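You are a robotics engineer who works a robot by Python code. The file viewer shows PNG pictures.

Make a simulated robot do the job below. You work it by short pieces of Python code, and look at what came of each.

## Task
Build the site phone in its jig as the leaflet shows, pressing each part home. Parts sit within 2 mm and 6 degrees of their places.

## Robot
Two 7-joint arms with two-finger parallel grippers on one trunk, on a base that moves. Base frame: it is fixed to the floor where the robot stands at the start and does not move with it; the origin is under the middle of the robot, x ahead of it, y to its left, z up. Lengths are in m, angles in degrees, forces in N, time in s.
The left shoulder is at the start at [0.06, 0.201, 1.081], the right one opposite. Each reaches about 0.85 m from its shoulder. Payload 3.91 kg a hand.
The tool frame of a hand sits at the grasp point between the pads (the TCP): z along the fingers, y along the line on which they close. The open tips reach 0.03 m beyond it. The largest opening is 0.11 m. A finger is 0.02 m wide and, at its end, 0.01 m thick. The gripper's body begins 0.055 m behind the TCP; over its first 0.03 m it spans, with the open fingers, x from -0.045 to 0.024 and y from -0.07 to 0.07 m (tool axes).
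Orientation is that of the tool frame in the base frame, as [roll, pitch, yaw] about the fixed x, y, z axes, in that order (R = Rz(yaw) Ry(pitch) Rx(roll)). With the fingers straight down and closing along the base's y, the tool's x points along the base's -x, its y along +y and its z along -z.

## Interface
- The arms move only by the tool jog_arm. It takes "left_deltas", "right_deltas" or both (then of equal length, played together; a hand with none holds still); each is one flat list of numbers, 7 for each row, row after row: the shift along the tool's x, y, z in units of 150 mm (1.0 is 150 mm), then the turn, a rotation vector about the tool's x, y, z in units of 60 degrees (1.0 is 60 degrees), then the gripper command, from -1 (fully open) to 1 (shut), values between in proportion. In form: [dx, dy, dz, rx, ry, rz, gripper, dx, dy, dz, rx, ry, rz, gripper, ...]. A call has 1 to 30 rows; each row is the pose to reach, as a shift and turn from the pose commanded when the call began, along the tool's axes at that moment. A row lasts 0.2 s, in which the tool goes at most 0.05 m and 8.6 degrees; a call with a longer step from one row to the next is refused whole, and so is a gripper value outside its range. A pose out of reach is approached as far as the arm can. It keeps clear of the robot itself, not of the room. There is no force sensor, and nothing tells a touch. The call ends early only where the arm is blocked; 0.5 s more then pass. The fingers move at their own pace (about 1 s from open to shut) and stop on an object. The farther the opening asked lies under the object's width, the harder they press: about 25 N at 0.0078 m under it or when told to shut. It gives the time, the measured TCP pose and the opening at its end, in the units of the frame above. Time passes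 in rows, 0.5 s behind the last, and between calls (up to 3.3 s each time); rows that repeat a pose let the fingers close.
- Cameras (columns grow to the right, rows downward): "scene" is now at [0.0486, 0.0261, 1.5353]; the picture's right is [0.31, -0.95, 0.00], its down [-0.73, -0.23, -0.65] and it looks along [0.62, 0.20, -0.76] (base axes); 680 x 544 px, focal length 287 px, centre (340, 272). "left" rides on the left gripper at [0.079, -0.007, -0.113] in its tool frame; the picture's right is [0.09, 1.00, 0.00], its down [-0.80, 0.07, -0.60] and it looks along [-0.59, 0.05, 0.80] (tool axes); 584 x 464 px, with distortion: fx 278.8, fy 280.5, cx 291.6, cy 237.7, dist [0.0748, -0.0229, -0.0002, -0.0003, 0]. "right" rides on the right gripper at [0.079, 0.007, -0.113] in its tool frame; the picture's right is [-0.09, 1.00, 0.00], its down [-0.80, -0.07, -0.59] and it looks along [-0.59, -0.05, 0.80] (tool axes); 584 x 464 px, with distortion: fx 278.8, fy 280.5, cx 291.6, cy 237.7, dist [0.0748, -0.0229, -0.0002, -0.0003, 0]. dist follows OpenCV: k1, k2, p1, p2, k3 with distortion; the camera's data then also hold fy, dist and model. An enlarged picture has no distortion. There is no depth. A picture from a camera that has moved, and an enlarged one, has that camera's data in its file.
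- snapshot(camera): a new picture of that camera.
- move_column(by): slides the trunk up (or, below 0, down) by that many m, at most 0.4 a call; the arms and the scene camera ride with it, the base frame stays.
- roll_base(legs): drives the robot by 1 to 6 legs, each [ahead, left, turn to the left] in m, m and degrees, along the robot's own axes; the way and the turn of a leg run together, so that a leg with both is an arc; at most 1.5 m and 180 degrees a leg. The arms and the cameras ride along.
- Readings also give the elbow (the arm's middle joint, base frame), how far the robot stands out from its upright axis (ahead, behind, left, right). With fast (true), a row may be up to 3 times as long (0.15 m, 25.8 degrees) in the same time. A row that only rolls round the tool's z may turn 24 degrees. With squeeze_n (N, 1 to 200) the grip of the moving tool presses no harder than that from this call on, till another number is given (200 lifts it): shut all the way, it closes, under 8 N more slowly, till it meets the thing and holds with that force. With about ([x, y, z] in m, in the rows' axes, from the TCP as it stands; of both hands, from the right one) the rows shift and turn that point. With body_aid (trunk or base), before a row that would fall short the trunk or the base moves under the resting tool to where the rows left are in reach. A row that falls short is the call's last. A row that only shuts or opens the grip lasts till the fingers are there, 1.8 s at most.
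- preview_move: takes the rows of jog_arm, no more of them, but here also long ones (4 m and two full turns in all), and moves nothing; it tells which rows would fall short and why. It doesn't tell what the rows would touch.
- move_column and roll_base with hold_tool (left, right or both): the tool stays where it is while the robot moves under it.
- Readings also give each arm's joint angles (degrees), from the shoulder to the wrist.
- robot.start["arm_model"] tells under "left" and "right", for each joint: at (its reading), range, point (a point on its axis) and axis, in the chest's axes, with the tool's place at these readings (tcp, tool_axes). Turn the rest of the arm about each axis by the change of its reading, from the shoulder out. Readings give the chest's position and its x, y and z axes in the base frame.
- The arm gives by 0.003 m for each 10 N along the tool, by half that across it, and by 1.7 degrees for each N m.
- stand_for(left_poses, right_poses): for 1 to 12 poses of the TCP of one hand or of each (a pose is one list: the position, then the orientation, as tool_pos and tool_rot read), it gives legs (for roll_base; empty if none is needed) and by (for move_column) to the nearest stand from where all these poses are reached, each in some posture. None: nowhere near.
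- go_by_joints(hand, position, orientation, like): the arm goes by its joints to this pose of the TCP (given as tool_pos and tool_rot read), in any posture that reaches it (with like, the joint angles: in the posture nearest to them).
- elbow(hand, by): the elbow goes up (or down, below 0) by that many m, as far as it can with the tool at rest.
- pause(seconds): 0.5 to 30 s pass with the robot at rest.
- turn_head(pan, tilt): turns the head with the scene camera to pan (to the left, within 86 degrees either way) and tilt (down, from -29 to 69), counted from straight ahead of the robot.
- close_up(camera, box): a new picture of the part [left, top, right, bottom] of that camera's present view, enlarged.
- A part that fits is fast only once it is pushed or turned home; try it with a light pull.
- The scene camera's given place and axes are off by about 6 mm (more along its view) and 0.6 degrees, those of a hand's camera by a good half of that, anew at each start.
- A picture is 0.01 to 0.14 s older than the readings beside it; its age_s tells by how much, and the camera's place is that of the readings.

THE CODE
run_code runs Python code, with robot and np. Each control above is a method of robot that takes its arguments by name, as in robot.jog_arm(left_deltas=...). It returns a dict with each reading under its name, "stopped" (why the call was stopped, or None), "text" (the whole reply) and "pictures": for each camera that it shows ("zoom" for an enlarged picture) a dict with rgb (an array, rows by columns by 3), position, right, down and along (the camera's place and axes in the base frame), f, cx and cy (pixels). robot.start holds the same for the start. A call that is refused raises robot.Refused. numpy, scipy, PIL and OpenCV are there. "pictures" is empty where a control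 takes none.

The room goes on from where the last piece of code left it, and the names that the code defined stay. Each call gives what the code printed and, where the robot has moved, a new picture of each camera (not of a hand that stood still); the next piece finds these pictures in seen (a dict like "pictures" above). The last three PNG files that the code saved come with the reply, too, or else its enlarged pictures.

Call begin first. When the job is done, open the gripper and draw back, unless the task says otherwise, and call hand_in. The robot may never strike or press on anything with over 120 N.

Request:
begin()

```text
The code runs in /workdir/runs/start0.
time: 0.0
left_tool_pos: [0.3328, 0.2988, 1.1419]
left_tool_rot: [-179.9, -0.1, 180.0]
left_grip_width: 0.1099
left_joint angles: [0.8, -6.2, 1.0, 106.1, -20.2, 80.8, 3.5]
left_elbow: [0.0237, 0.3136, 1.3968]
right_tool_pos: [0.3737, -0.0421, 1.1344]
right_tool_rot: [-180.0, 0.0, -180.0]
right_grip_width: 0.11
right_joint angles: [91.8, -43.0, 99.9, 95.9, 22.8, 80.0, 5.1]
right_elbow: [0.0647, -0.0717, 1.3919]
trunk travel left (down, up): [-0.525, 0.065]
robot x, y, heading: [-0.0001, -0.0009, 0.0]
stands out: [0.42, 0.287, 0.379, 0.287]
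chest position: [0.0004, 0.0014, 1.0807]
chest axes: [[1.0, 0.0, -0.001], [0.0, 1.0, -0.0009], [0.001, 0.0009, 1.0]]
head pan, tilt: [17.8, 49.7]
at 0 s; pictures: scene, right, left
```

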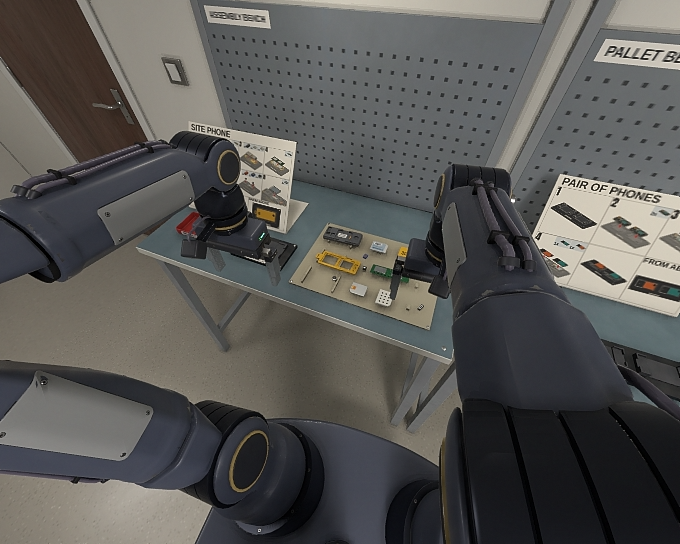

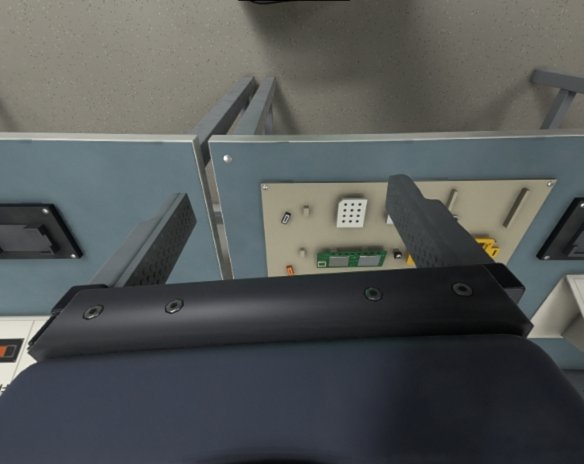

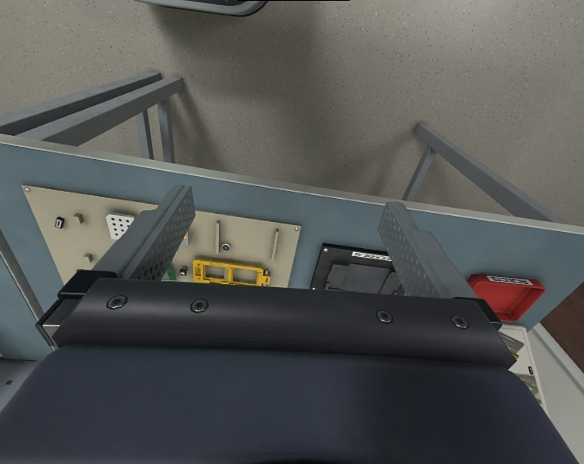

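```python
import time
print(robot.start.keys())
print(robot.start['arm_model'])
for k,v in robot.start['pictures'].items():
    print(k,{a:b for a,b in v.items() if a!='rgb'})
r=robot.close_up(camera='scene',box=[180,115,310,245])
r=robot.close_up(camera='scene',box=[280,210,450,346])
print(r['text'])
```

```text
dict_keys(['stopped', 'text', 'time', 'left_tool_pos', 'left_tool_rot', 'left_grip_width', 'left_joint angles', 'left_elbow', 'right_tool_pos', 'right_tool_rot', 'right_grip_width', 'right_joint angles', 'right_elbow', 'trunk travel left (down, up)', 'robot x, y, heading', 'stands out', 'chest position', 'chest axes', 'head pan, tilt', 'pictures', 'arm_model'])
{'left': {'at': [0.79, -6.23, 0.97, 106.05, -20.22, 80.83, 3.54], 'range': [[-129.0, 129.0], [-84.0, 118.0], [-147.0, 147.0], [2.0, 152.0], [-164.0, 164.0], [-115.0, 115.0], [-172.0, 172.0]], 'point': [[0.0591, 0.1454, -0.1508], [0.059, 0.2004, 0.0005], [0.0479, 0.2348, 0.0952], [0.022, 0.3149, 0.3163], [0.1203, 0.3088, 0.3005], [0.3294, 0.2959, 0.2669], [0.3295, 0.296, 0.1969]], 'axis': [[-0.0009, 0.3421, 0.9397], [-0.0135, 0.9396, -0.342], [0.1095, -0.3386, -0.9345], [0.0033, 0.9403, -0.3403], [-0.9855, 0.0608, 0.1584], [0.0618, 0.9981, 0.001], [-0.001, -0.0009, 1.0]], 'slides': [False, False, False, False, False, False, False], 'tcp': [0.3296, 0.2961, 0.0619], 'tool_axes': [[-1.0, 0.0, -0.001], [0.0, 1.0, 0.0009], [0.001, 0.0009, -1.0]]}, 'right': {'at': [91.85, -42.97, 99.9, 95.91, 22.83, 80.0, 5.08], 'range': [[-129.0, 129.0], [-84.0, 118.0], [-147.0, 147.0], [2.0, 152.0], [-164.0, 164.0], [-115.0, 115.0], [-172.0, 172.0]], 'point': [[0.0591, -0.1471, -0.151], [0.059, -0.2024, 0.0001], [0.0611, -0.163, 0.0935], [0.0661, -0.0712, 0.3115], [0.1641, -0.0624, 0.2944], [0.3722, -0.0437, 0.2581], [0.3724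, -0.0436, 0.1881]], 'axis': [[0.0009, 0.3437, -0.9391], [0.9995, -0.0302, -0.0101], [0.0211, 0.3882, 0.9213], [-0.1482, 0.9126, -0.3812], [0.9813, 0.0879, -0.1712], [-0.089, 0.996, 0.0012], [0.0023, 0.0014, -1.0]], 'slides': [False, False, False, False, False, False, False], 'tcp': [0.3727, -0.0434, 0.0531], 'tool_axes': [[-1.0, -0.0004, -0.0023], [-0.0004, 1.0, 0.0014], [0.0023, 0.0014, -1.0]]}}
scene {'position': array([0.0486, 0.0261, 1.5353]), 'right': array([ 3.055e-01, -9.522e-01,  6.000e-04]), 'down': array([-0.7269, -0.2336, -0.6458]), 'along': array([ 0.6151,  0.1969, -0.7635]), 'f': 286.7, 'cx': 340.0, 'cy': 272.0, 'age_s': 0.103}
right {'position': array([ 0.2961, -0.0352,  1.2476]), 'right': array([ 0.0876,  0.9962, -0.0011]), 'down': array([ 0.7996, -0.0696,  0.5964]), 'along': array([ 0.5941, -0.0532, -0.8027]), 'f': 278.8, 'cx': 291.6, 'cy': 237.7, 'fy': 280.5, 'dist': array([ 0.0748, -0.0229, -0.0002, -0.0003,  0.    ]), 'model': 'radial', 'age_s': 0.089}
left {'position': array([0.2525, 0.2913, 1.2536]), 'right': array([-0.0872,  0.9962, -0.0017]), 'down': array([0.8016, 0.0712, 0.5936]), 'along': array([ 0.5915,  0.0504, -0.8048]), 'f': 278.8, 'cx': 291.6, 'cy': 237.7, 'fy': 280.5, 'dist': array([ 0.0748, -0.0229, -0.0002, -0.0003,  0.    ]), 'model': 'radial', 'age_s': 0.117}
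4.00 times; it has an f, cx and cy of its own
at 0 s; pictures: 002_zoom.png, 003_zoom.png
```

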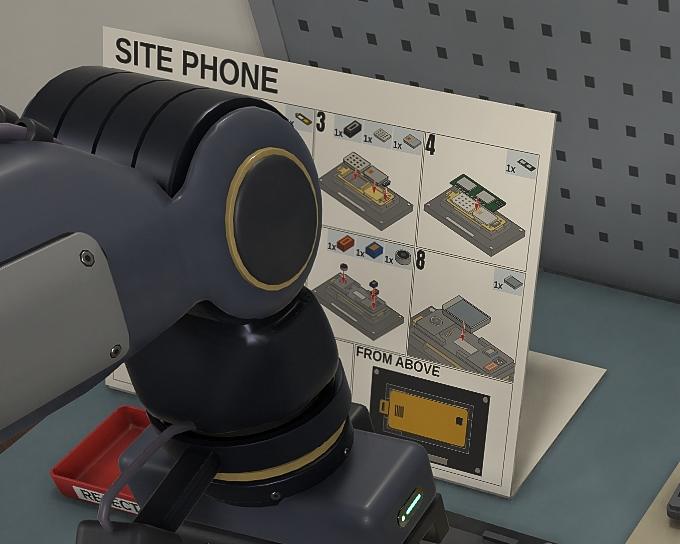

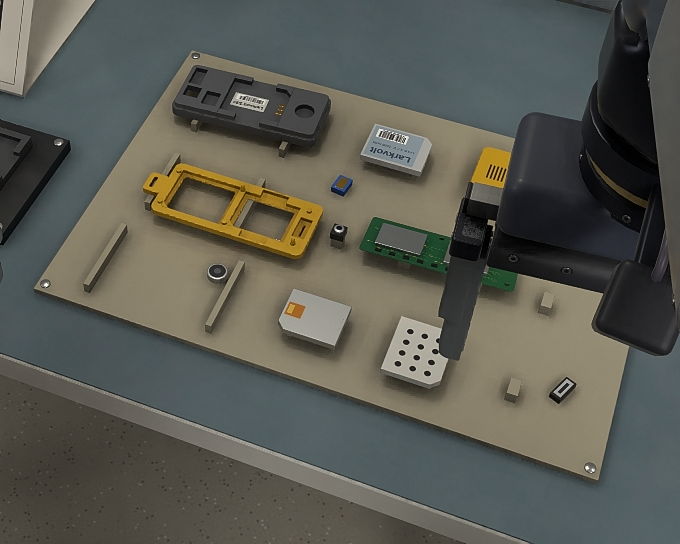

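```python
import numpy as np, cv2, pickle
from scipy.spatial.transform import Rotation as Rot
from PIL import Image, ImageDraw
np.set_printoptions(precision=4,suppress=True,linewidth=160)
S={'last':robot.start}
def upd(r):
    if 'left_tool_pos' in r: S['last']=r
    return r
def Rof(rpy): return Rot.from_euler('xyz',rpy,degrees=True).as_matrix()
def rpy(R): return Rot.from_matrix(R).as_euler('xyz',degrees=True)
def meas(h):
    r=S['last']; return np.array(r[h+'_tool_pos']),Rof(r[h+'_tool_rot'])
CMD={h:meas(h) for h in('left','right')}
GR={'left':-1.0,'right':-1.0}
def gval(w): return float(np.clip(1-2*w/0.11,-1,1))
def Rdown(yaw=0,pitch=0):
    # yaw 0: tool x=-X, y=+Y, z=-Z
    return Rot.from_euler('z',yaw,degrees=True).as_matrix()@np.diag([-1.,1,-1])@Rot.from_euler('y',pitch,degrees=True).as_matrix()
def rows_to(h,p,R,g=None,step=0.04,astep=7.5,hold=0,base=None):
    p0,R0=base if base is not None else CMD[h]
    if g is None: g=GR[h]
    d=R0.T@(np.array(p)-p0); rv=Rot.from_matrix(R0.T@R).as_rotvec(degrees=True)
    n=int(max(1,np.ceil(np.linalg.norm(d)/step),np.ceil(np.linalg.norm(rv)/astep)))
    rows=[list(d*(i+1)/n/0.15)+list(rv*(i+1)/n/60)+[g] for i in range(n)]
    rows+= [rows[-1]]*hold
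    return rows
def status(h):
    r=S['last']; p,R=meas(h)
    print(h,'pos',p,'rot',r[h+'_tool_rot'],'w',r[h+'_grip_width'],'err mm',(p-CMD[h][0])*1000,'stop',r.get('stopped'))
def goto(h,p=None,R=None,g=None,step=0.04,astep=7.5,hold=0,quiet=False,**kw):
    p=CMD[h][0] if p is None else np.array(p,float)
    R=CMD[h][1] if R is None else R
    if g is not None: GR[h]=g
    rows=rows_to(h,p,R,None,step,astep,hold)
    if len(rows)>30:
        p0,R0=CMD[h]; rv=Rot.from_matrix(R0.T@R).as_rotvec()
        r=goto(h,(p0+p)/2,R0@Rot.from_rotvec(rv/2).as_matrix(),None,step,astep,0,True,**kw)
        if r['stopped']: return r
        return goto(h,p,R,None,step,astep,hold,quiet,**kw)
    r=robot.jog_arm(**{h+'_deltas':[float(x) for row in rows for x in row]},**kw)
    upd(r)
    if r['stopped']:
        print('STOPPED',r['stopped'],r['text']); CMD[h]=meas(h)
    else: CMD[h]=(p,R)
    if not quiet: status(h)
    return r
def ray(pic,u,v):
    if 'dist' in pic:
        K=np.array([[pic['f'],0,pic['cx']],[0,pic['fy'],pic['cy']],[0,0,1]])
        x,y=cv2.undistortPoints(np.array([[[u,v]]],float),K,np.array(pic['dist']))[0,0]
    else:
        x=(u-pic['cx'])/pic['f']; y=(v-pic['cy'])/pic.get('fy',pic['f'])
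    d=x*np.array(pic['right'])+y*np.array(pic['down'])+np.array(pic['along'])
    return np.array(pic['position']),d/np.linalg.norm(d)
def onz(pic,u,v,z):
    o,d=ray(pic,u,v); return o+d*(z-o[2])/d[2]
def proj(pic,P):
    P=np.atleast_2d(P)-np.array(pic['position'])
    c=np.stack([P@pic['right'],P@pic['down'],P@pic['along']],1)
    x=c[:,0]/c[:,2]; y=c[:,1]/c[:,2]
    if 'dist' in pic:
        k1,k2,p1,p2,k3=pic['dist']; r2=x*x+y*y; s=1+k1*r2+k2*r2*r2+k3*r2**3
        x,y=x*s+2*p1*x*y+p2*(r2+2*x*x), y*s+p1*(r2+2*y*y)+2*p2*x*y
    return np.stack([pic['cx']+pic['f']*x,pic['cy']+pic.get('fy',pic['f'])*y],1)
def tri(obs):
    A=np.zeros((3,3));b=np.zeros(3)
    for pic,u,v in obs:
        o,d=ray(pic,u,v); M=np.eye(3)-np.outer(d,d); A+=M;b+=M@o
    P=np.linalg.solve(A,b)
    return P,[np.round(proj(pic,P)[0]-[u,v],1) for pic,u,v in obs]
P0=robot.start['pictures']
print(tri([(P0['scene'],427.5,327),(P0['right'],265,186),(P0['left'],27,188)]))
print(tri([(P0['scene'],291.2,281.3),(P0['right'],550,183),(P0['left'],297,228)]))
r=goto('left',[0.15,0.50,1.14])
r=goto('right',[0.25,-0.30,1.14])
print(r['text'])
```

```text
(array([ 0.4846, -0.0864,  0.8576]), [array([2.6, 0.2]), array([4.3, 0.2]), array([-0.1, -1.4])])
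(array([0.518 , 0.3257, 0.8585]), [array([ 1.6, -0.7]), array([ 1.9, -0.4]), array([ 1.5, -1.6])])
left pos [0.1501 0.4984 1.1426] rot [-179.9, -0.1, 180.0] w 0.1099 err mm [ 0.1 -1.6  2.6] stop None
right pos [ 0.2505 -0.3003  1.1381] rot [179.9, 0.2, -179.9] w 0.11 err mm [ 0.5 -0.3 -1.9] stop None
time: 4.7
left_tool_pos: [0.1501, 0.4986, 1.1416]
left_tool_rot: [-179.9, -0.1, 180.0]
left_grip_width: 0.1099
left_joint angles: [11.8, -23.6, -32.6, 102.2, -27.0, 83.9, -44.2]
left_elbow: [-0.0724, 0.2828, 1.3782]
right_tool_pos: [0.2505, -0.3003, 1.1381]
right_tool_rot: [179.9, 0.2, -179.9]
right_grip_width: 0.11
right_joint angles: [60.2, -30.1, 35.9, 117.2, -0.5, 78.6, -26.8]
right_elbow: [-0.0234, -0.1646, 1.4052]
right joints allow a turn about the tool's z of: [260.0, -170.0]
trunk travel left (down, up): [-0.525, 0.065]
robot x, y, heading: [-0.0001, -0.0009, 0.0]
stands out: [0.299, 0.287, 0.568, 0.37]
chest position: [0.0001, 0.0011, 1.0809]
chest axes: [[1.0, 0.0, 0.0], [0.0, 1.0, -0.0003], [0.0, 0.0003, 1.0]]
head pan, tilt: [17.8, 49.7]
at 5 s; pictures: scene, right, left
```

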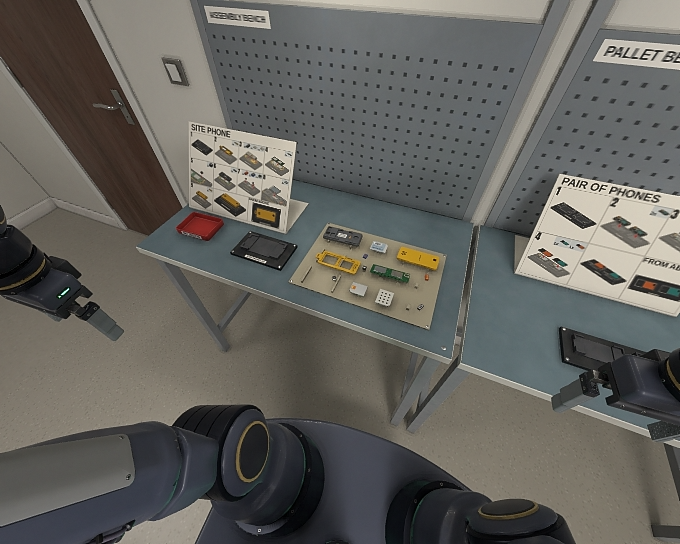

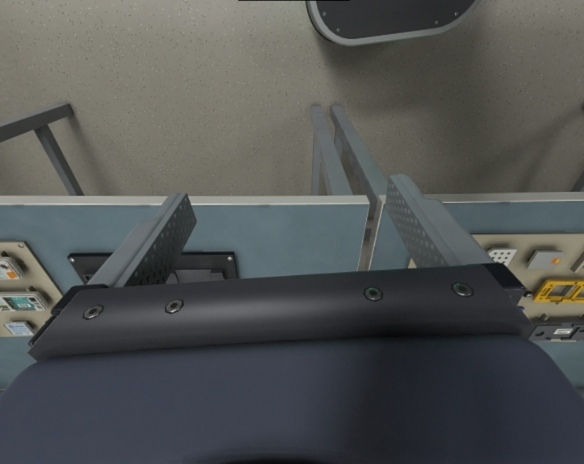

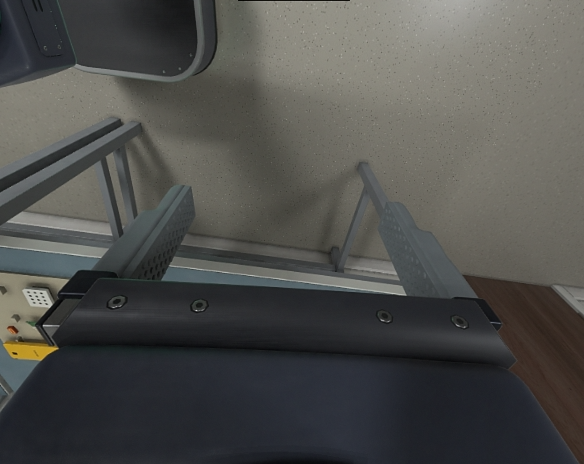

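```python
r=robot.close_up(camera='scene',box=[180,120,310,240])
r=robot.close_up(camera='scene',box=[170,195,300,285])
r=robot.close_up(camera='scene',box=[285,215,450,340])
sc=seen['scene']
for n,(u,v) in dict(leafBL=(189,206),leafBR=(286,234),jig=(264,251),tableFL=(136,249),tableFR=(452,361),mat0=(327,224),mat1=(290,283),mat2=(430,330),mat3=(446,256)).items(): print(n,onz(sc,u,v,0.855))
```

```text
leafBL [0.7359 0.8585 0.855 ]
leafBR [0.7044 0.4345 0.855 ]
jig [0.6059 0.4688 0.855 ]
tableFL [0.4838 0.8796 0.855 ]
tableFR [ 0.4069 -0.1492  0.855 ]
mat0 [0.7988 0.3156 0.855 ]
mat1 [0.5087 0.3312 0.855 ]
mat2 [ 0.4769 -0.088   0.855 ]
mat3 [ 0.767  -0.1074  0.855 ]
at 5 s; pictures: 007_zoom.png, 008_zoom.png, 009_zoom.png
```

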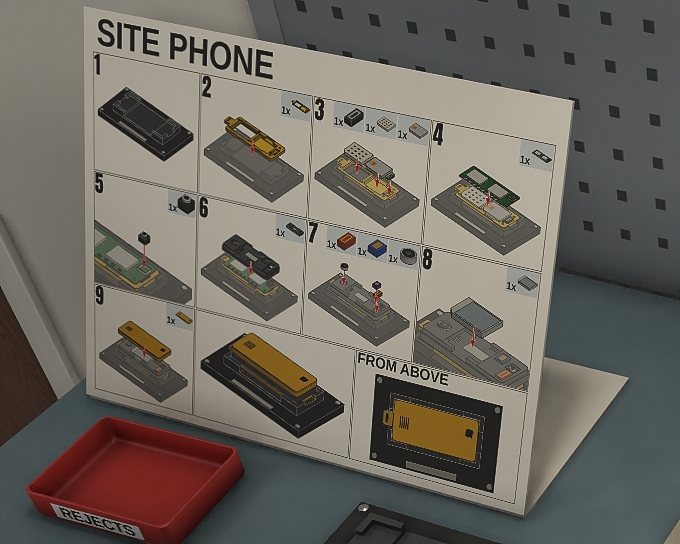

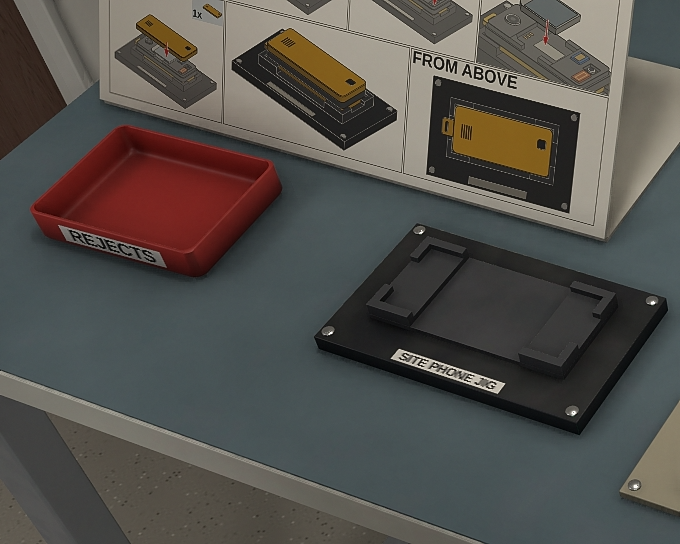

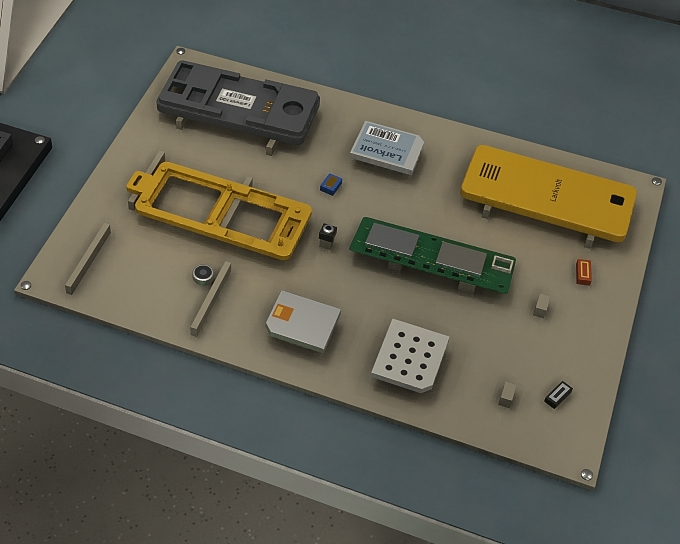

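```python
r=upd(robot.roll_base(legs=[[0.0,0.30,0],[0.10,0,-4.3]]))
print(r['text'])
r=upd(robot.turn_head(pan=33,tilt=42))
CMD={h:meas(h) for h in('left','right')}
```

```text
time: 7.9
left_tool_pos: [0.2863, 0.7882, 1.1415]
left_tool_rot: [-179.8, -0.1, 175.6]
left_grip_width: 0.1099
left_joint angles: [11.8, -23.6, -32.6, 102.2, -27.0, 83.9, -44.2]
left_elbow: [0.0487, 0.5882, 1.381]
right_tool_pos: [0.3276, -0.0164, 1.138]
right_tool_rot: [-179.9, 0.1, 175.7]
right_grip_width: 0.11
right_joint angles: [60.5, -30.0, 36.2, 117.2, -0.7, 78.5, -26.6]
right_elbow: [0.0645, 0.1393, 1.4056]
trunk travel left (down, up): [-0.525, 0.065]
robot x, y, heading: [0.0973, 0.2982, -4.2]
stands out: [0.301, 0.287, 0.568, 0.37]
chest position: [0.1003, 0.3027, 1.0812]
chest axes: [[0.9972, -0.0745, -0.0005], [0.0745, 0.9972, -0.0005], [0.0006, 0.0005, 1.0]]
head pan, tilt: [17.8, 49.7]
at 9 s; pictures: scene, right, left
```

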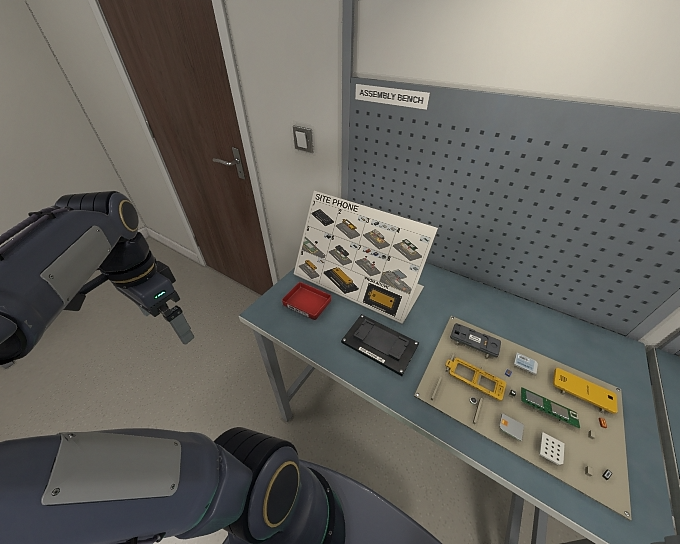

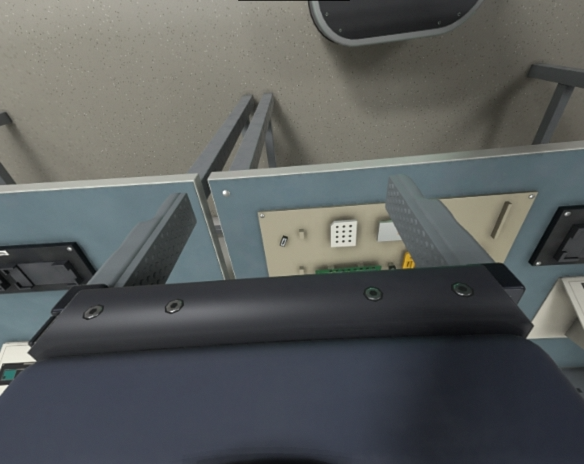

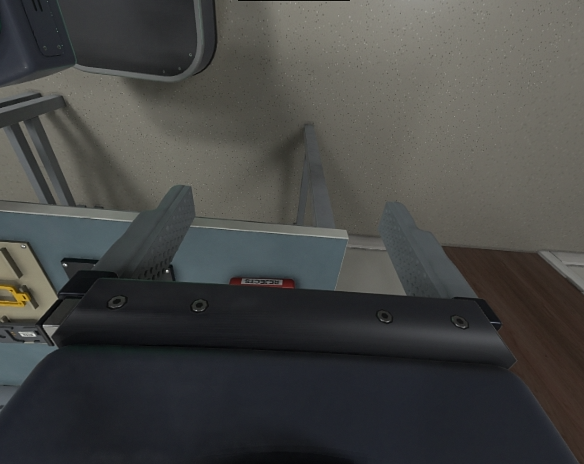

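```python
r=goto('left',[0.53,0.66,1.09],Rdown(-4.3,-62))
print(r['text'])
```

```text
left pos [0.5305 0.6642 1.0901] rot [179.8, 62.1, 175.9] w 0.1099 err mm [0.5 4.2 0.1] stop None
time: 11.3
left_tool_pos: [0.5305, 0.6642, 1.0901]
left_tool_rot: [179.8, 62.1, 175.9]
left_grip_width: 0.1099
left_joint angles: [-39.0, -25.5, -63.9, 131.1, 1.2, -0.8, -49.2]
left_elbow: [0.0747, 0.6956, 1.3363]
right_tool_pos: [0.3278, -0.0164, 1.1381]
right_tool_rot: [180.0, 0.1, 175.8]
right_grip_width: 0.11
right_joint angles: [60.4, -30.0, 36.2, 117.1, -0.6, 78.5, -26.6]
right_elbow: [0.0645, 0.1393, 1.4056]
left joints allow a turn about the tool's z of: [280.0, -310.0]
trunk travel left (down, up): [-0.525, 0.065]
robot x, y, heading: [0.0972, 0.2983, -4.2]
stands out: [0.434, 0.287, 0.471, 0.37]
chest position: [0.0998, 0.3038, 1.081]
chest axes: [[0.9972, -0.0741, -0.0005], [0.0741, 0.9972, -0.0007], [0.0005, 0.0007, 1.0]]
head pan, tilt: [32.9, 42.0]
at 11 s; pictures: scene, left
```

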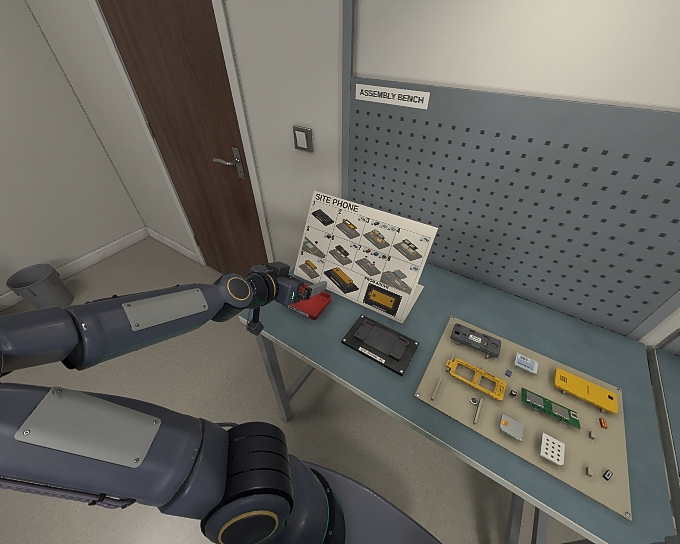

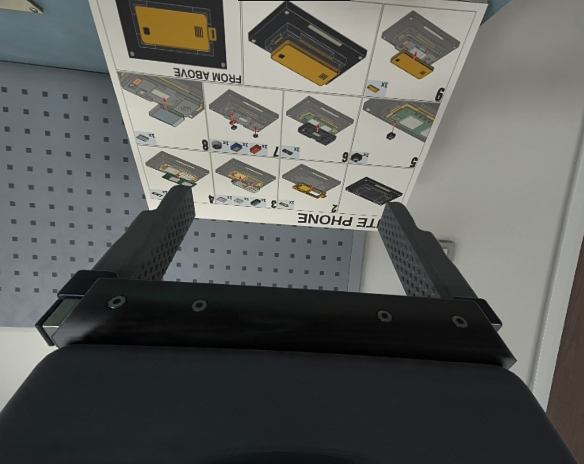

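```python
r=goto('left',[0.58,0.66,1.10],Rdown(-4.3,-52))
def zoom(cam,box,name=None,flip=None):
    z=robot.close_up(camera=cam,box=[int(round(b)) for b in box])['pictures']['zoom']
    if name:
        im=z['rgb']
        if flip: im=im[::-1,::-1]
        Image.fromarray(np.ascontiguousarray(im)).save(name)
    return z
s=robot.snapshot(camera='left')['pictures']['left']
Image.fromarray(s['rgb']).save('a.png')
```

```text
left pos [0.5797 0.662  1.0999] rot [-179.9, 51.9, 175.8] w 0.1099 err mm [-0.3  2.  -0.1] stop None
at 12 s; pictures: scene, left, a.png
```

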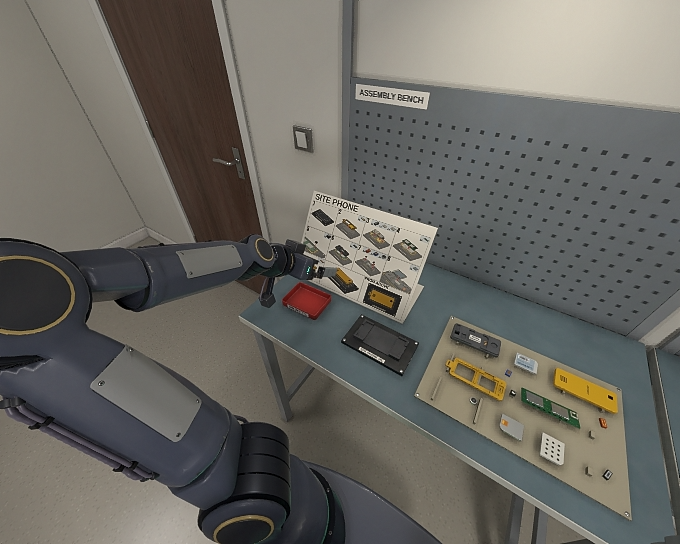

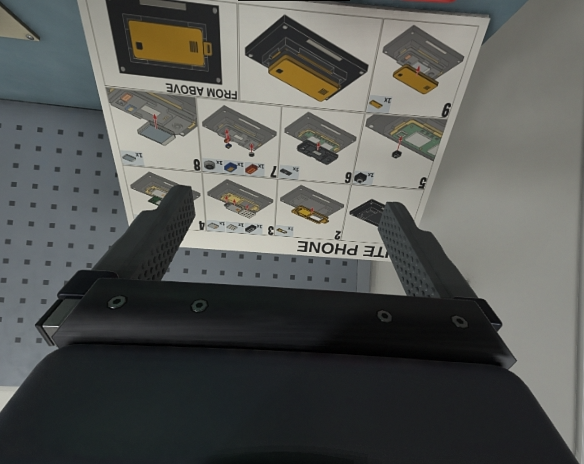

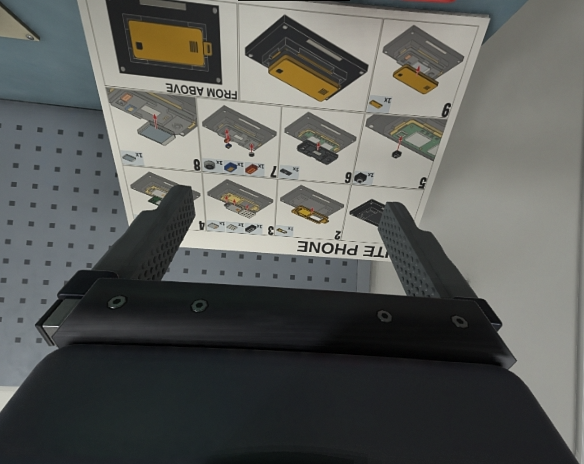

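```python
sc=seen['scene']; L=seen['left']
C={}
C['TL']=tri([(sc,314,191),(L,424,261)])
C['TR']=tri([(sc,438,228),(L,136,245)])
C['BL']=tri([(sc,293,274),(L,490,14)])
print(C)
r=goto('left',[0.63,0.65,1.19],Rdown(-4.3,-52))
```

```text
{'TL': (array([0.8764, 0.8517, 1.1147]), [array([-2.3, -0.9]), array([-5.6, -2.2])]), 'TR': (array([0.849 , 0.4312, 1.12  ]), [array([-0.5, -1.3]), array([-2.1, -1.9])]), 'BL': (array([0.6895, 0.819 , 0.9027]), [array([0.5, 0.5]), array([2.2, 1.9])])}
left pos [0.6316 0.6519 1.1892] rot [-180.0, 51.7, 175.8] w 0.1099 err mm [ 1.6  1.9 -0.8] stop None
at 13 s; pictures: scene, left
```

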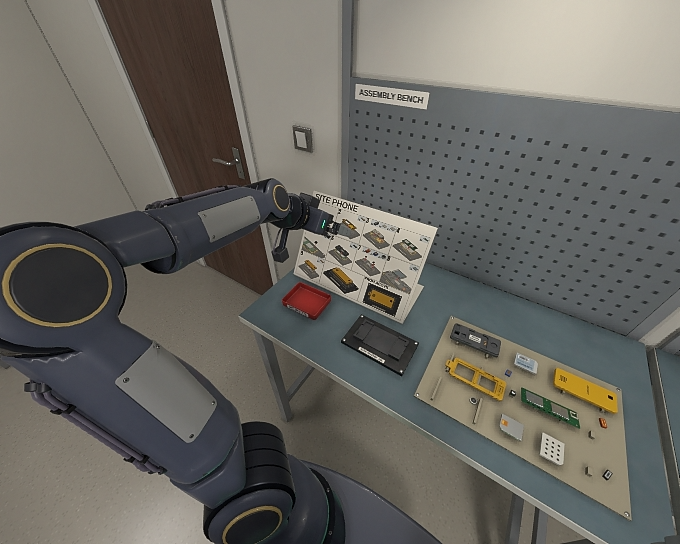

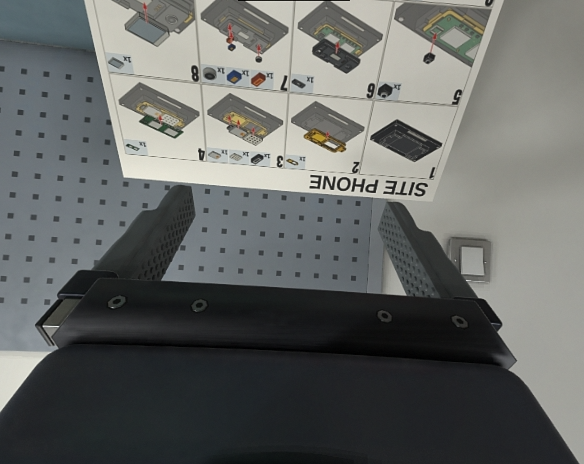

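```python
zoom('left',[280,88,380,176],'s2.png',True)
zoom('left',[195,82,295,172],'s3.png',True)
zoom('left',[108,74,210,166],'s4.png',True);None
```

```text
at 13 s; pictures: s2.png, s3.png, s4.png
```

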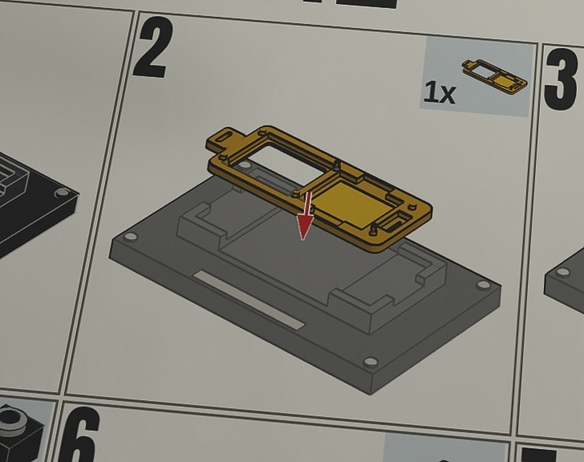

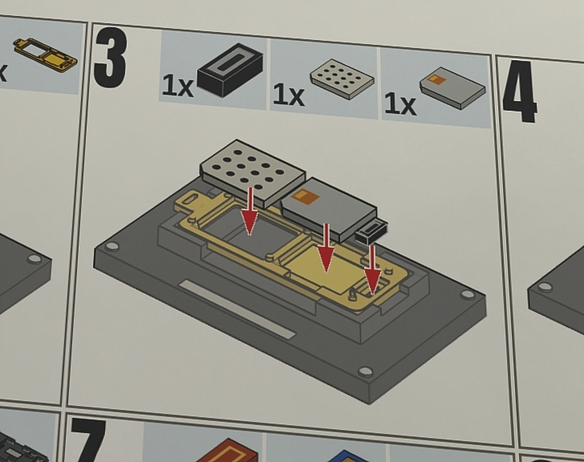

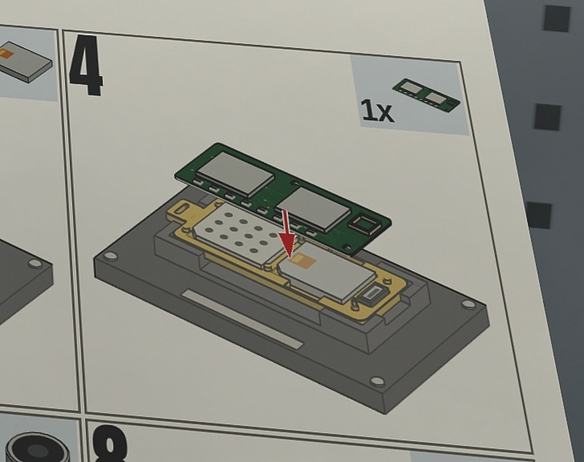

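```python
r=goto('left',[0.64,0.65,1.14],Rdown(-4.3,-47))
s=robot.snapshot(camera='left')['pictures']['left']
```

```text
left pos [0.6412 0.6522 1.1404] rot [179.6, 47.1, 175.4] w 0.1099 err mm [1.2 2.2 0.4] stop None
at 15 s; pictures: scene, left
```

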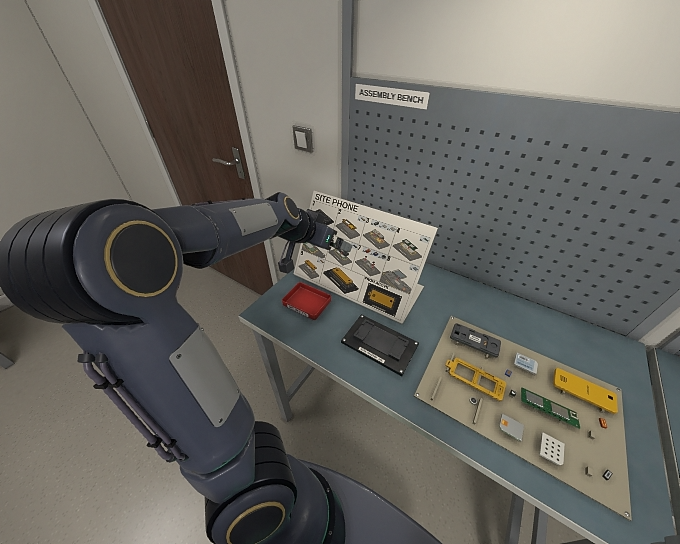

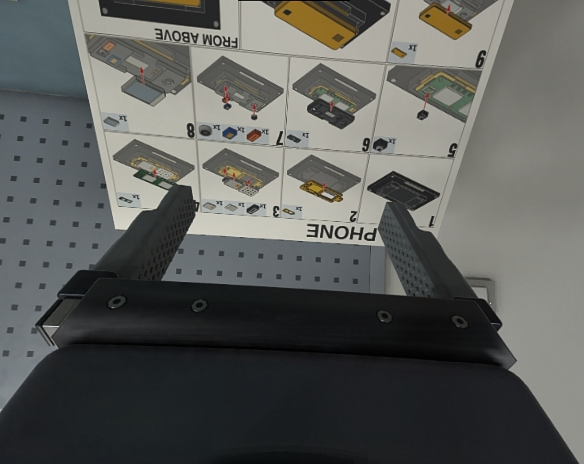

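```python
zoom('left',[368,62,484,162],'s5.png',True)
zoom('left',[280,55,390,155],'s6.png',True)
zoom('left',[188,46,294,148],'s7.png',True);None
```

```text
at 15 s; pictures: s5.png, s6.png, s7.png
```

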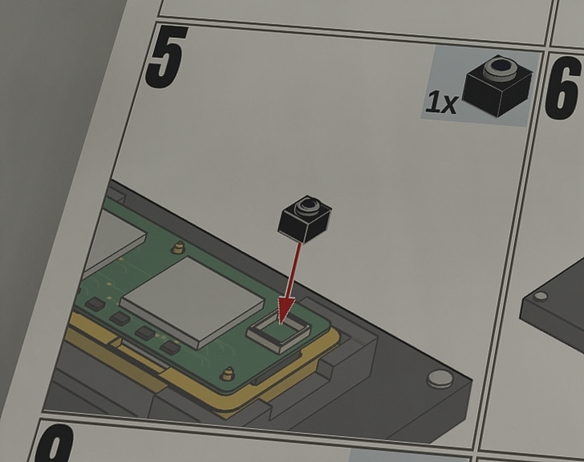

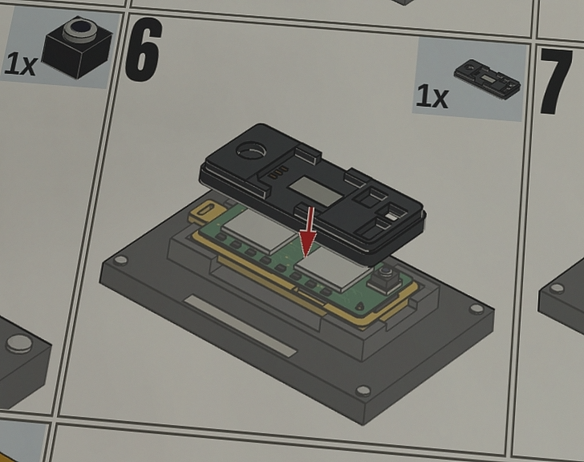

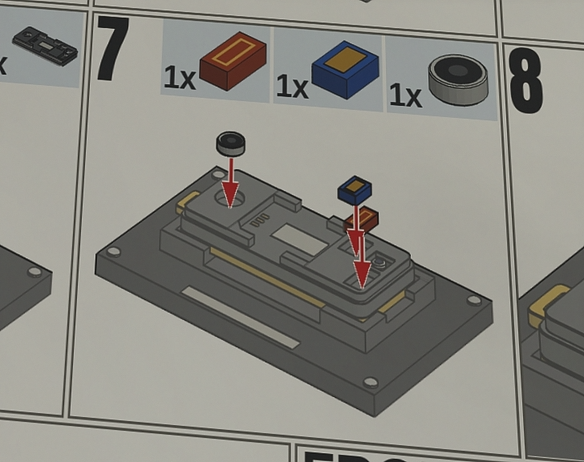

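```python
zoom('left',[84,32,200,140],'s8.png',True)
r=goto('left',[0.58,0.66,1.10],Rdown(-4.3,-50))
zoom('left',[360,22,490,130],'s9.png',True)
zoom('left',[90,0,380,120],'s10.png',True);None
```

```text
left pos [0.5795 0.661  1.1006] rot [179.3, 50.0, 175.3] w 0.1099 err mm [-0.5  1.   0.6] stop None
at 15 s; pictures: scene, left, s8.png, s9.png, s10.png
```

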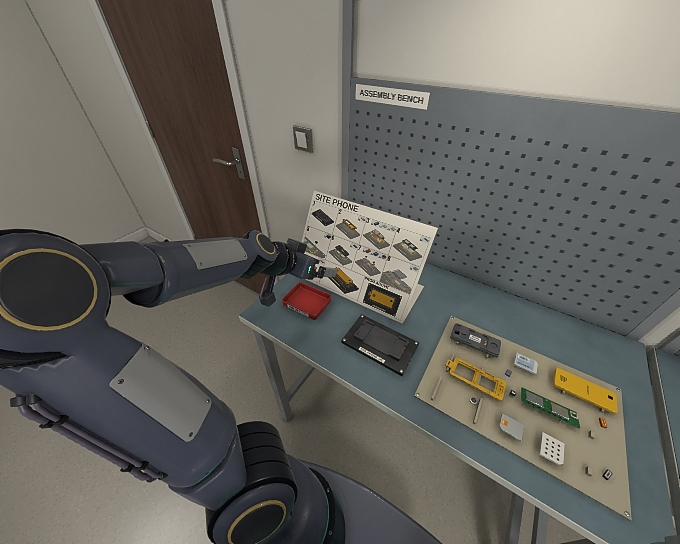

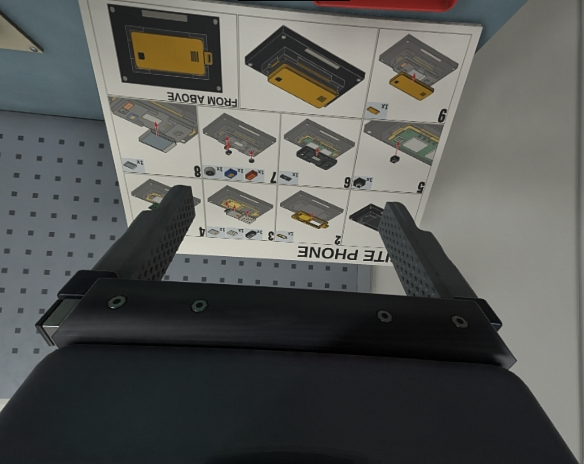

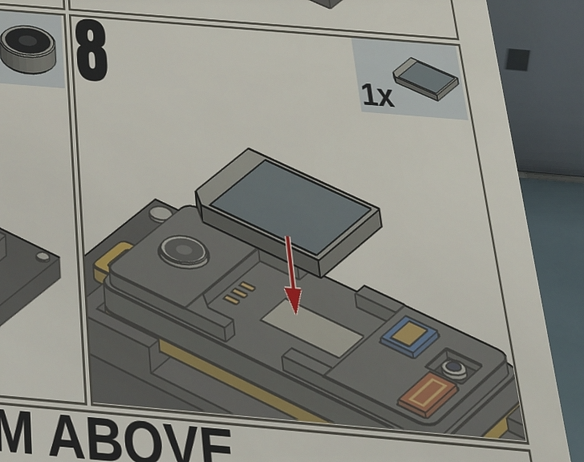

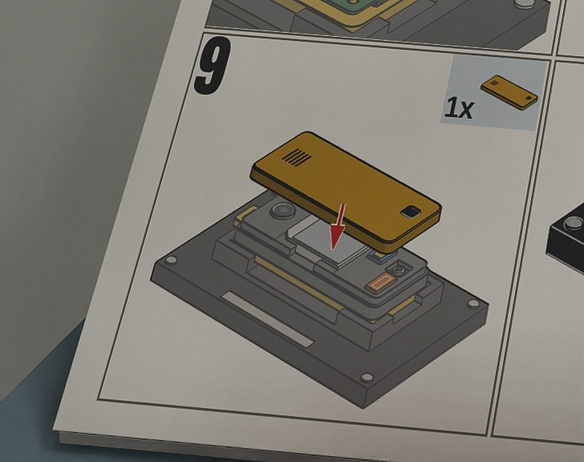

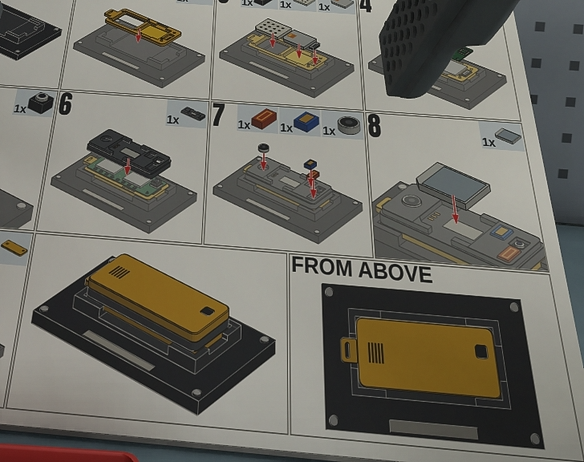

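```python
r=goto('left',[0.38,0.72,1.12],Rdown(-4.3,-10))
r=upd(robot.roll_base(legs=[[0.06,0.02,0]]))
r=upd(robot.turn_head(pan=0,tilt=58))
CMD={h:meas(h) for h in('left','right')}
print(r['text'])
r=goto('right',[0.56,0.05,1.06],Rdown(-4.3,0))
```

```text
left pos [0.3818 0.7198 1.1213] rot [179.8, 10.1, 176.0] w 0.1099 err mm [ 1.8 -0.2  1.3] stop None
time: 20.4
left_tool_pos: [0.4457, 0.7339, 1.1203]
left_tool_rot: [179.8, 10.2, 175.7]
left_grip_width: 0.1099
left_joint angles: [-0.6, -22.0, -28.6, 110.5, -24.4, 71.1, -25.1]
left_elbow: [0.119, 0.6322, 1.3761]
right_tool_pos: [0.3905, -0.0022, 1.1394]
right_tool_rot: [-179.9, 0.0, 175.7]
right_grip_width: 0.11
right_joint angles: [60.4, -30.0, 36.2, 117.2, -0.7, 78.5, -26.6]
right_elbow: [0.124, 0.1565, 1.4038]
trunk travel left (down, up): [-0.525, 0.065]
robot x, y, heading: [0.1625, 0.3187, -4.2]
stands out: [0.3, 0.287, 0.508, 0.37]
chest position: [0.1625, 0.3164, 1.0808]
chest axes: [[0.9971, -0.0761, -0.0002], [0.0761, 0.9971, -0.0005], [0.0003, 0.0005, 1.0]]
head pan, tilt: [0.0, 58.1]
right pos [0.5597 0.0517 1.0583] rot [179.9, -0.4, 175.6] w 0.11 err mm [-0.3  1.7 -1.7] stop None
at 22 s; pictures: scene, right, left
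```

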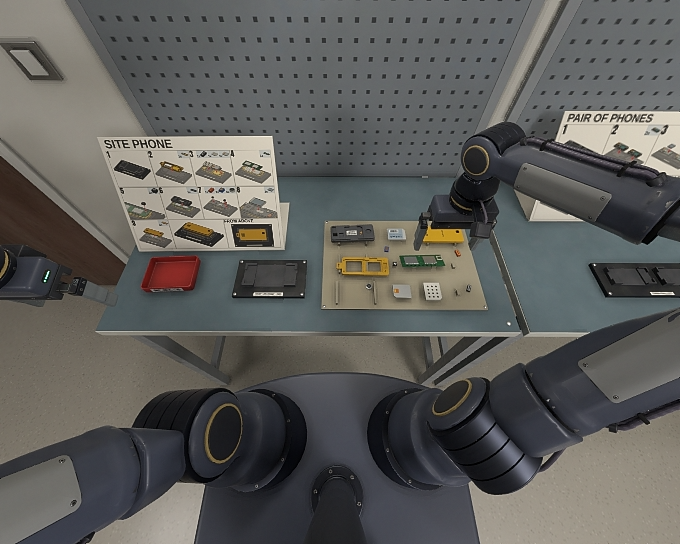

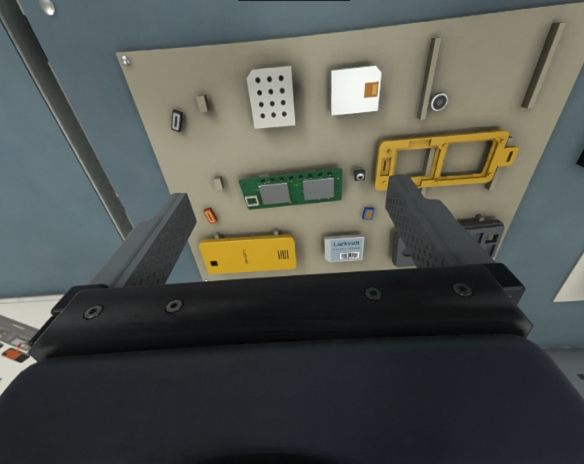

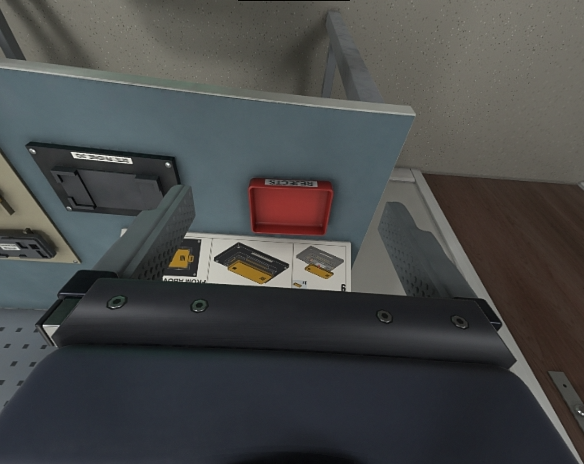

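```python
VIEWS=[]
def grab(h,tag=''):
    r=robot.snapshot(camera=h); upd(r)
    pic=r['pictures'][h]
    v=dict(h=h,pic=pic,meas=meas(h),cmd=CMD[h],tag=tag,keys=list(r.keys()))
    VIEWS.append(v); return v
def campose_to_tcp(h,target,yaw,pitch,dist,ang=17):
    # put target on the ray 'ang' deg off tool z (towards -x tool) from the camera
    R=Rdown(yaw,pitch); c=np.array([0.079,0.007 if h=='right' else -0.007,-0.113])
    d=np.array([-np.sin(np.radians(ang)),0,np.cos(np.radians(ang))])
    return np.array(target)-R@(c+d*dist),R
plan=[((0.62,0.05,0.86),-4,0,0.30),((0.62,0.2,0.86),-4,0,0.30),((0.62,0.2,0.86),-4,-20,0.30),((0.60,0.15,0.86),-45,0,0.30),((0.60,0.15,0.86),-90,0,0.30),((0.60,0.05,0.86),-90,0,0.26),((0.62,0.15,0.86),-20,10,0.28),((0.62,0.15,0.86),45,0,0.30),((0.62,0.15,0.86),86,0,0.30),((0.62,0.28,0.86),86,0,0.27),((0.60,0.45,0.86),86,0,0.28)]
for t,y,p,d in plan:
    P,R=campose_to_tcp('right',t,y,p,d)
    r=goto('right',P,R,hold=2)
    if r['stopped']: break
    v=grab('right')
    pic=v['pic']; p,Rm=v['meas']
    print('   cam in tool(meas)',Rm.T@(pic['position']-p),'cmd',R.T@(pic['position']-P), r['right_joint angles'])
print(v['keys'])
ims=[v['pic']['rgb'] for v in VIEWS]
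while len(ims)%4: ims.append(np.zeros_like(ims[0]))
Image.fromarray(np.vstack([np.hstack(ims[i:i+4]) for i in range(0,len(ims),4)])).save('a.png')
```

```text
right pos [0.6094 0.0447 1.0335] rot [179.9, 0.0, 175.6] w 0.11 err mm [-1.4214  1.0753 -0.3914] stop None
   cam in tool(meas) [ 0.0787  0.0064 -0.1136] cmd [ 0.0802  0.0077 -0.1132] [38.9, 35.2, 60.4, 95.7, -50.2, 79.1, 34.2]
right pos [0.6096 0.1948 1.0346] rot [179.9, 0.0, 175.6] w 0.11 err mm [-1.2214  1.1753  0.7086] stop None
   cam in tool(meas) [ 0.0777  0.0062 -0.1135] cmd [ 0.0789  0.0076 -0.1142] [15.4, 43.0, 56.6, 94.9, -51.5, 80.4, 55.9]
right pos [0.5522 0.1988 1.0211] rot [179.7, 20.0, 175.8] w 0.11 err mm [0.184  1.0632 0.675 ] stop None
   cam in tool(meas) [ 0.0792  0.0056 -0.113 ] cmd [ 0.0788  0.0065 -0.1136] [19.0, 28.9, 59.1, 122.0, -66.0, 59.1, 76.8]
right pos [0.5879 0.1508 1.0343] rot [180.0, -0.4, 135.0] w 0.11 err mm [-0.9903 -0.4102  0.4086] stop None
   cam in tool(meas) [ 0.079   0.0061 -0.1125] cmd [ 0.0786  0.0051 -0.1134] [21.0, 34.2, 53.1, 101.0, -45.7, 75.2, 89.6]
right pos [0.5923 0.1596 1.0336] rot [-180.0, -0.1, 89.9] w 0.11 err mm [-0.7     0.8885 -0.2914] stop None
   cam in tool(meas) [ 0.0784  0.0077 -0.114 ] cmd [ 0.0791  0.0071 -0.1138] [13.0, 31.8, 42.9, 100.1, -41.3, 71.6, 131.9]
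right pos [0.5929 0.0445 0.9947] rot [-180.0, 0.0, 90.0] w 0.11 err mm [-0.1    -2.5166 -0.9392] stop None
   cam in tool(meas) [ 0.0786  0.007  -0.115 ] cmd [ 0.0761  0.0069 -0.1141] [30.8, 29.2, 41.7, 102.4, -43.4, 65.7, 115.6]
right pos [0.6384 0.1348 1.013 ] rot [-179.9, -10.0, 160.3] w 0.11 err mm [-1.8094 -0.3951  0.0886] stop None
   cam in tool(meas) [ 0.0783  0.007  -0.1145] cmd [ 0.0798  0.006  -0.1143] [20.5, 47.4, 52.5, 84.2, -46.6, 86.3, 56.8]
right pos [0.6178 0.1398 1.0338] rot [179.7, 0.1, -134.7] w 0.11 err mm [-0.9898  0.9097 -0.0914] stop None
   cam in tool(meas) [ 0.0802  0.0067 -0.1136] cmd [ 0.0805  0.0071 -0.1134] [28.2, 46.3, 67.6, 94.9, -57.7, 86.0, 2.6]
right pos [0.6249 0.1407 1.0345] rot [179.8, 0.2, -94.1] w 0.11 err mm [-1.4753 -0.1214  0.6086] stop None
   cam in tool(meas) [ 0.0796  0.0063 -0.1121] cmd [ 0.0802  0.0075 -0.1124] [29.0, 51.3, 72.8, 93.1, -62.5, 90.7, -36.2]
right pos [0.6276 0.2803 1.0051] rot [179.9, 0.2, -94.3] w 0.11 err mm [ 0.6129  0.7288 -0.1023] stop None
   cam in tool(meas) [ 0.0789  0.0073 -0.1147] cmd [ 0.0784  0.0069 -0.1143] [7.6, 60.9, 65.1, 87.7, -65.1, 88.2, -21.0]
right pos [0.6069 0.4469 1.0145] rot [179.9, 0.2, -94.3] w 0.11 err mm [ 0.1168  0.2454 -0.2653] stop None
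   cam in tool(meas) [ 0.0796  0.0069 -0.1134] cmd [ 0.0797  0.007  -0.1128] [-18.1, 72.3, 61.7, 68.3, -66.0, 91.5, -12.2]
['stopped', 'text', 'taken', 'pictures']
at 41 s; pictures: scene, right
```

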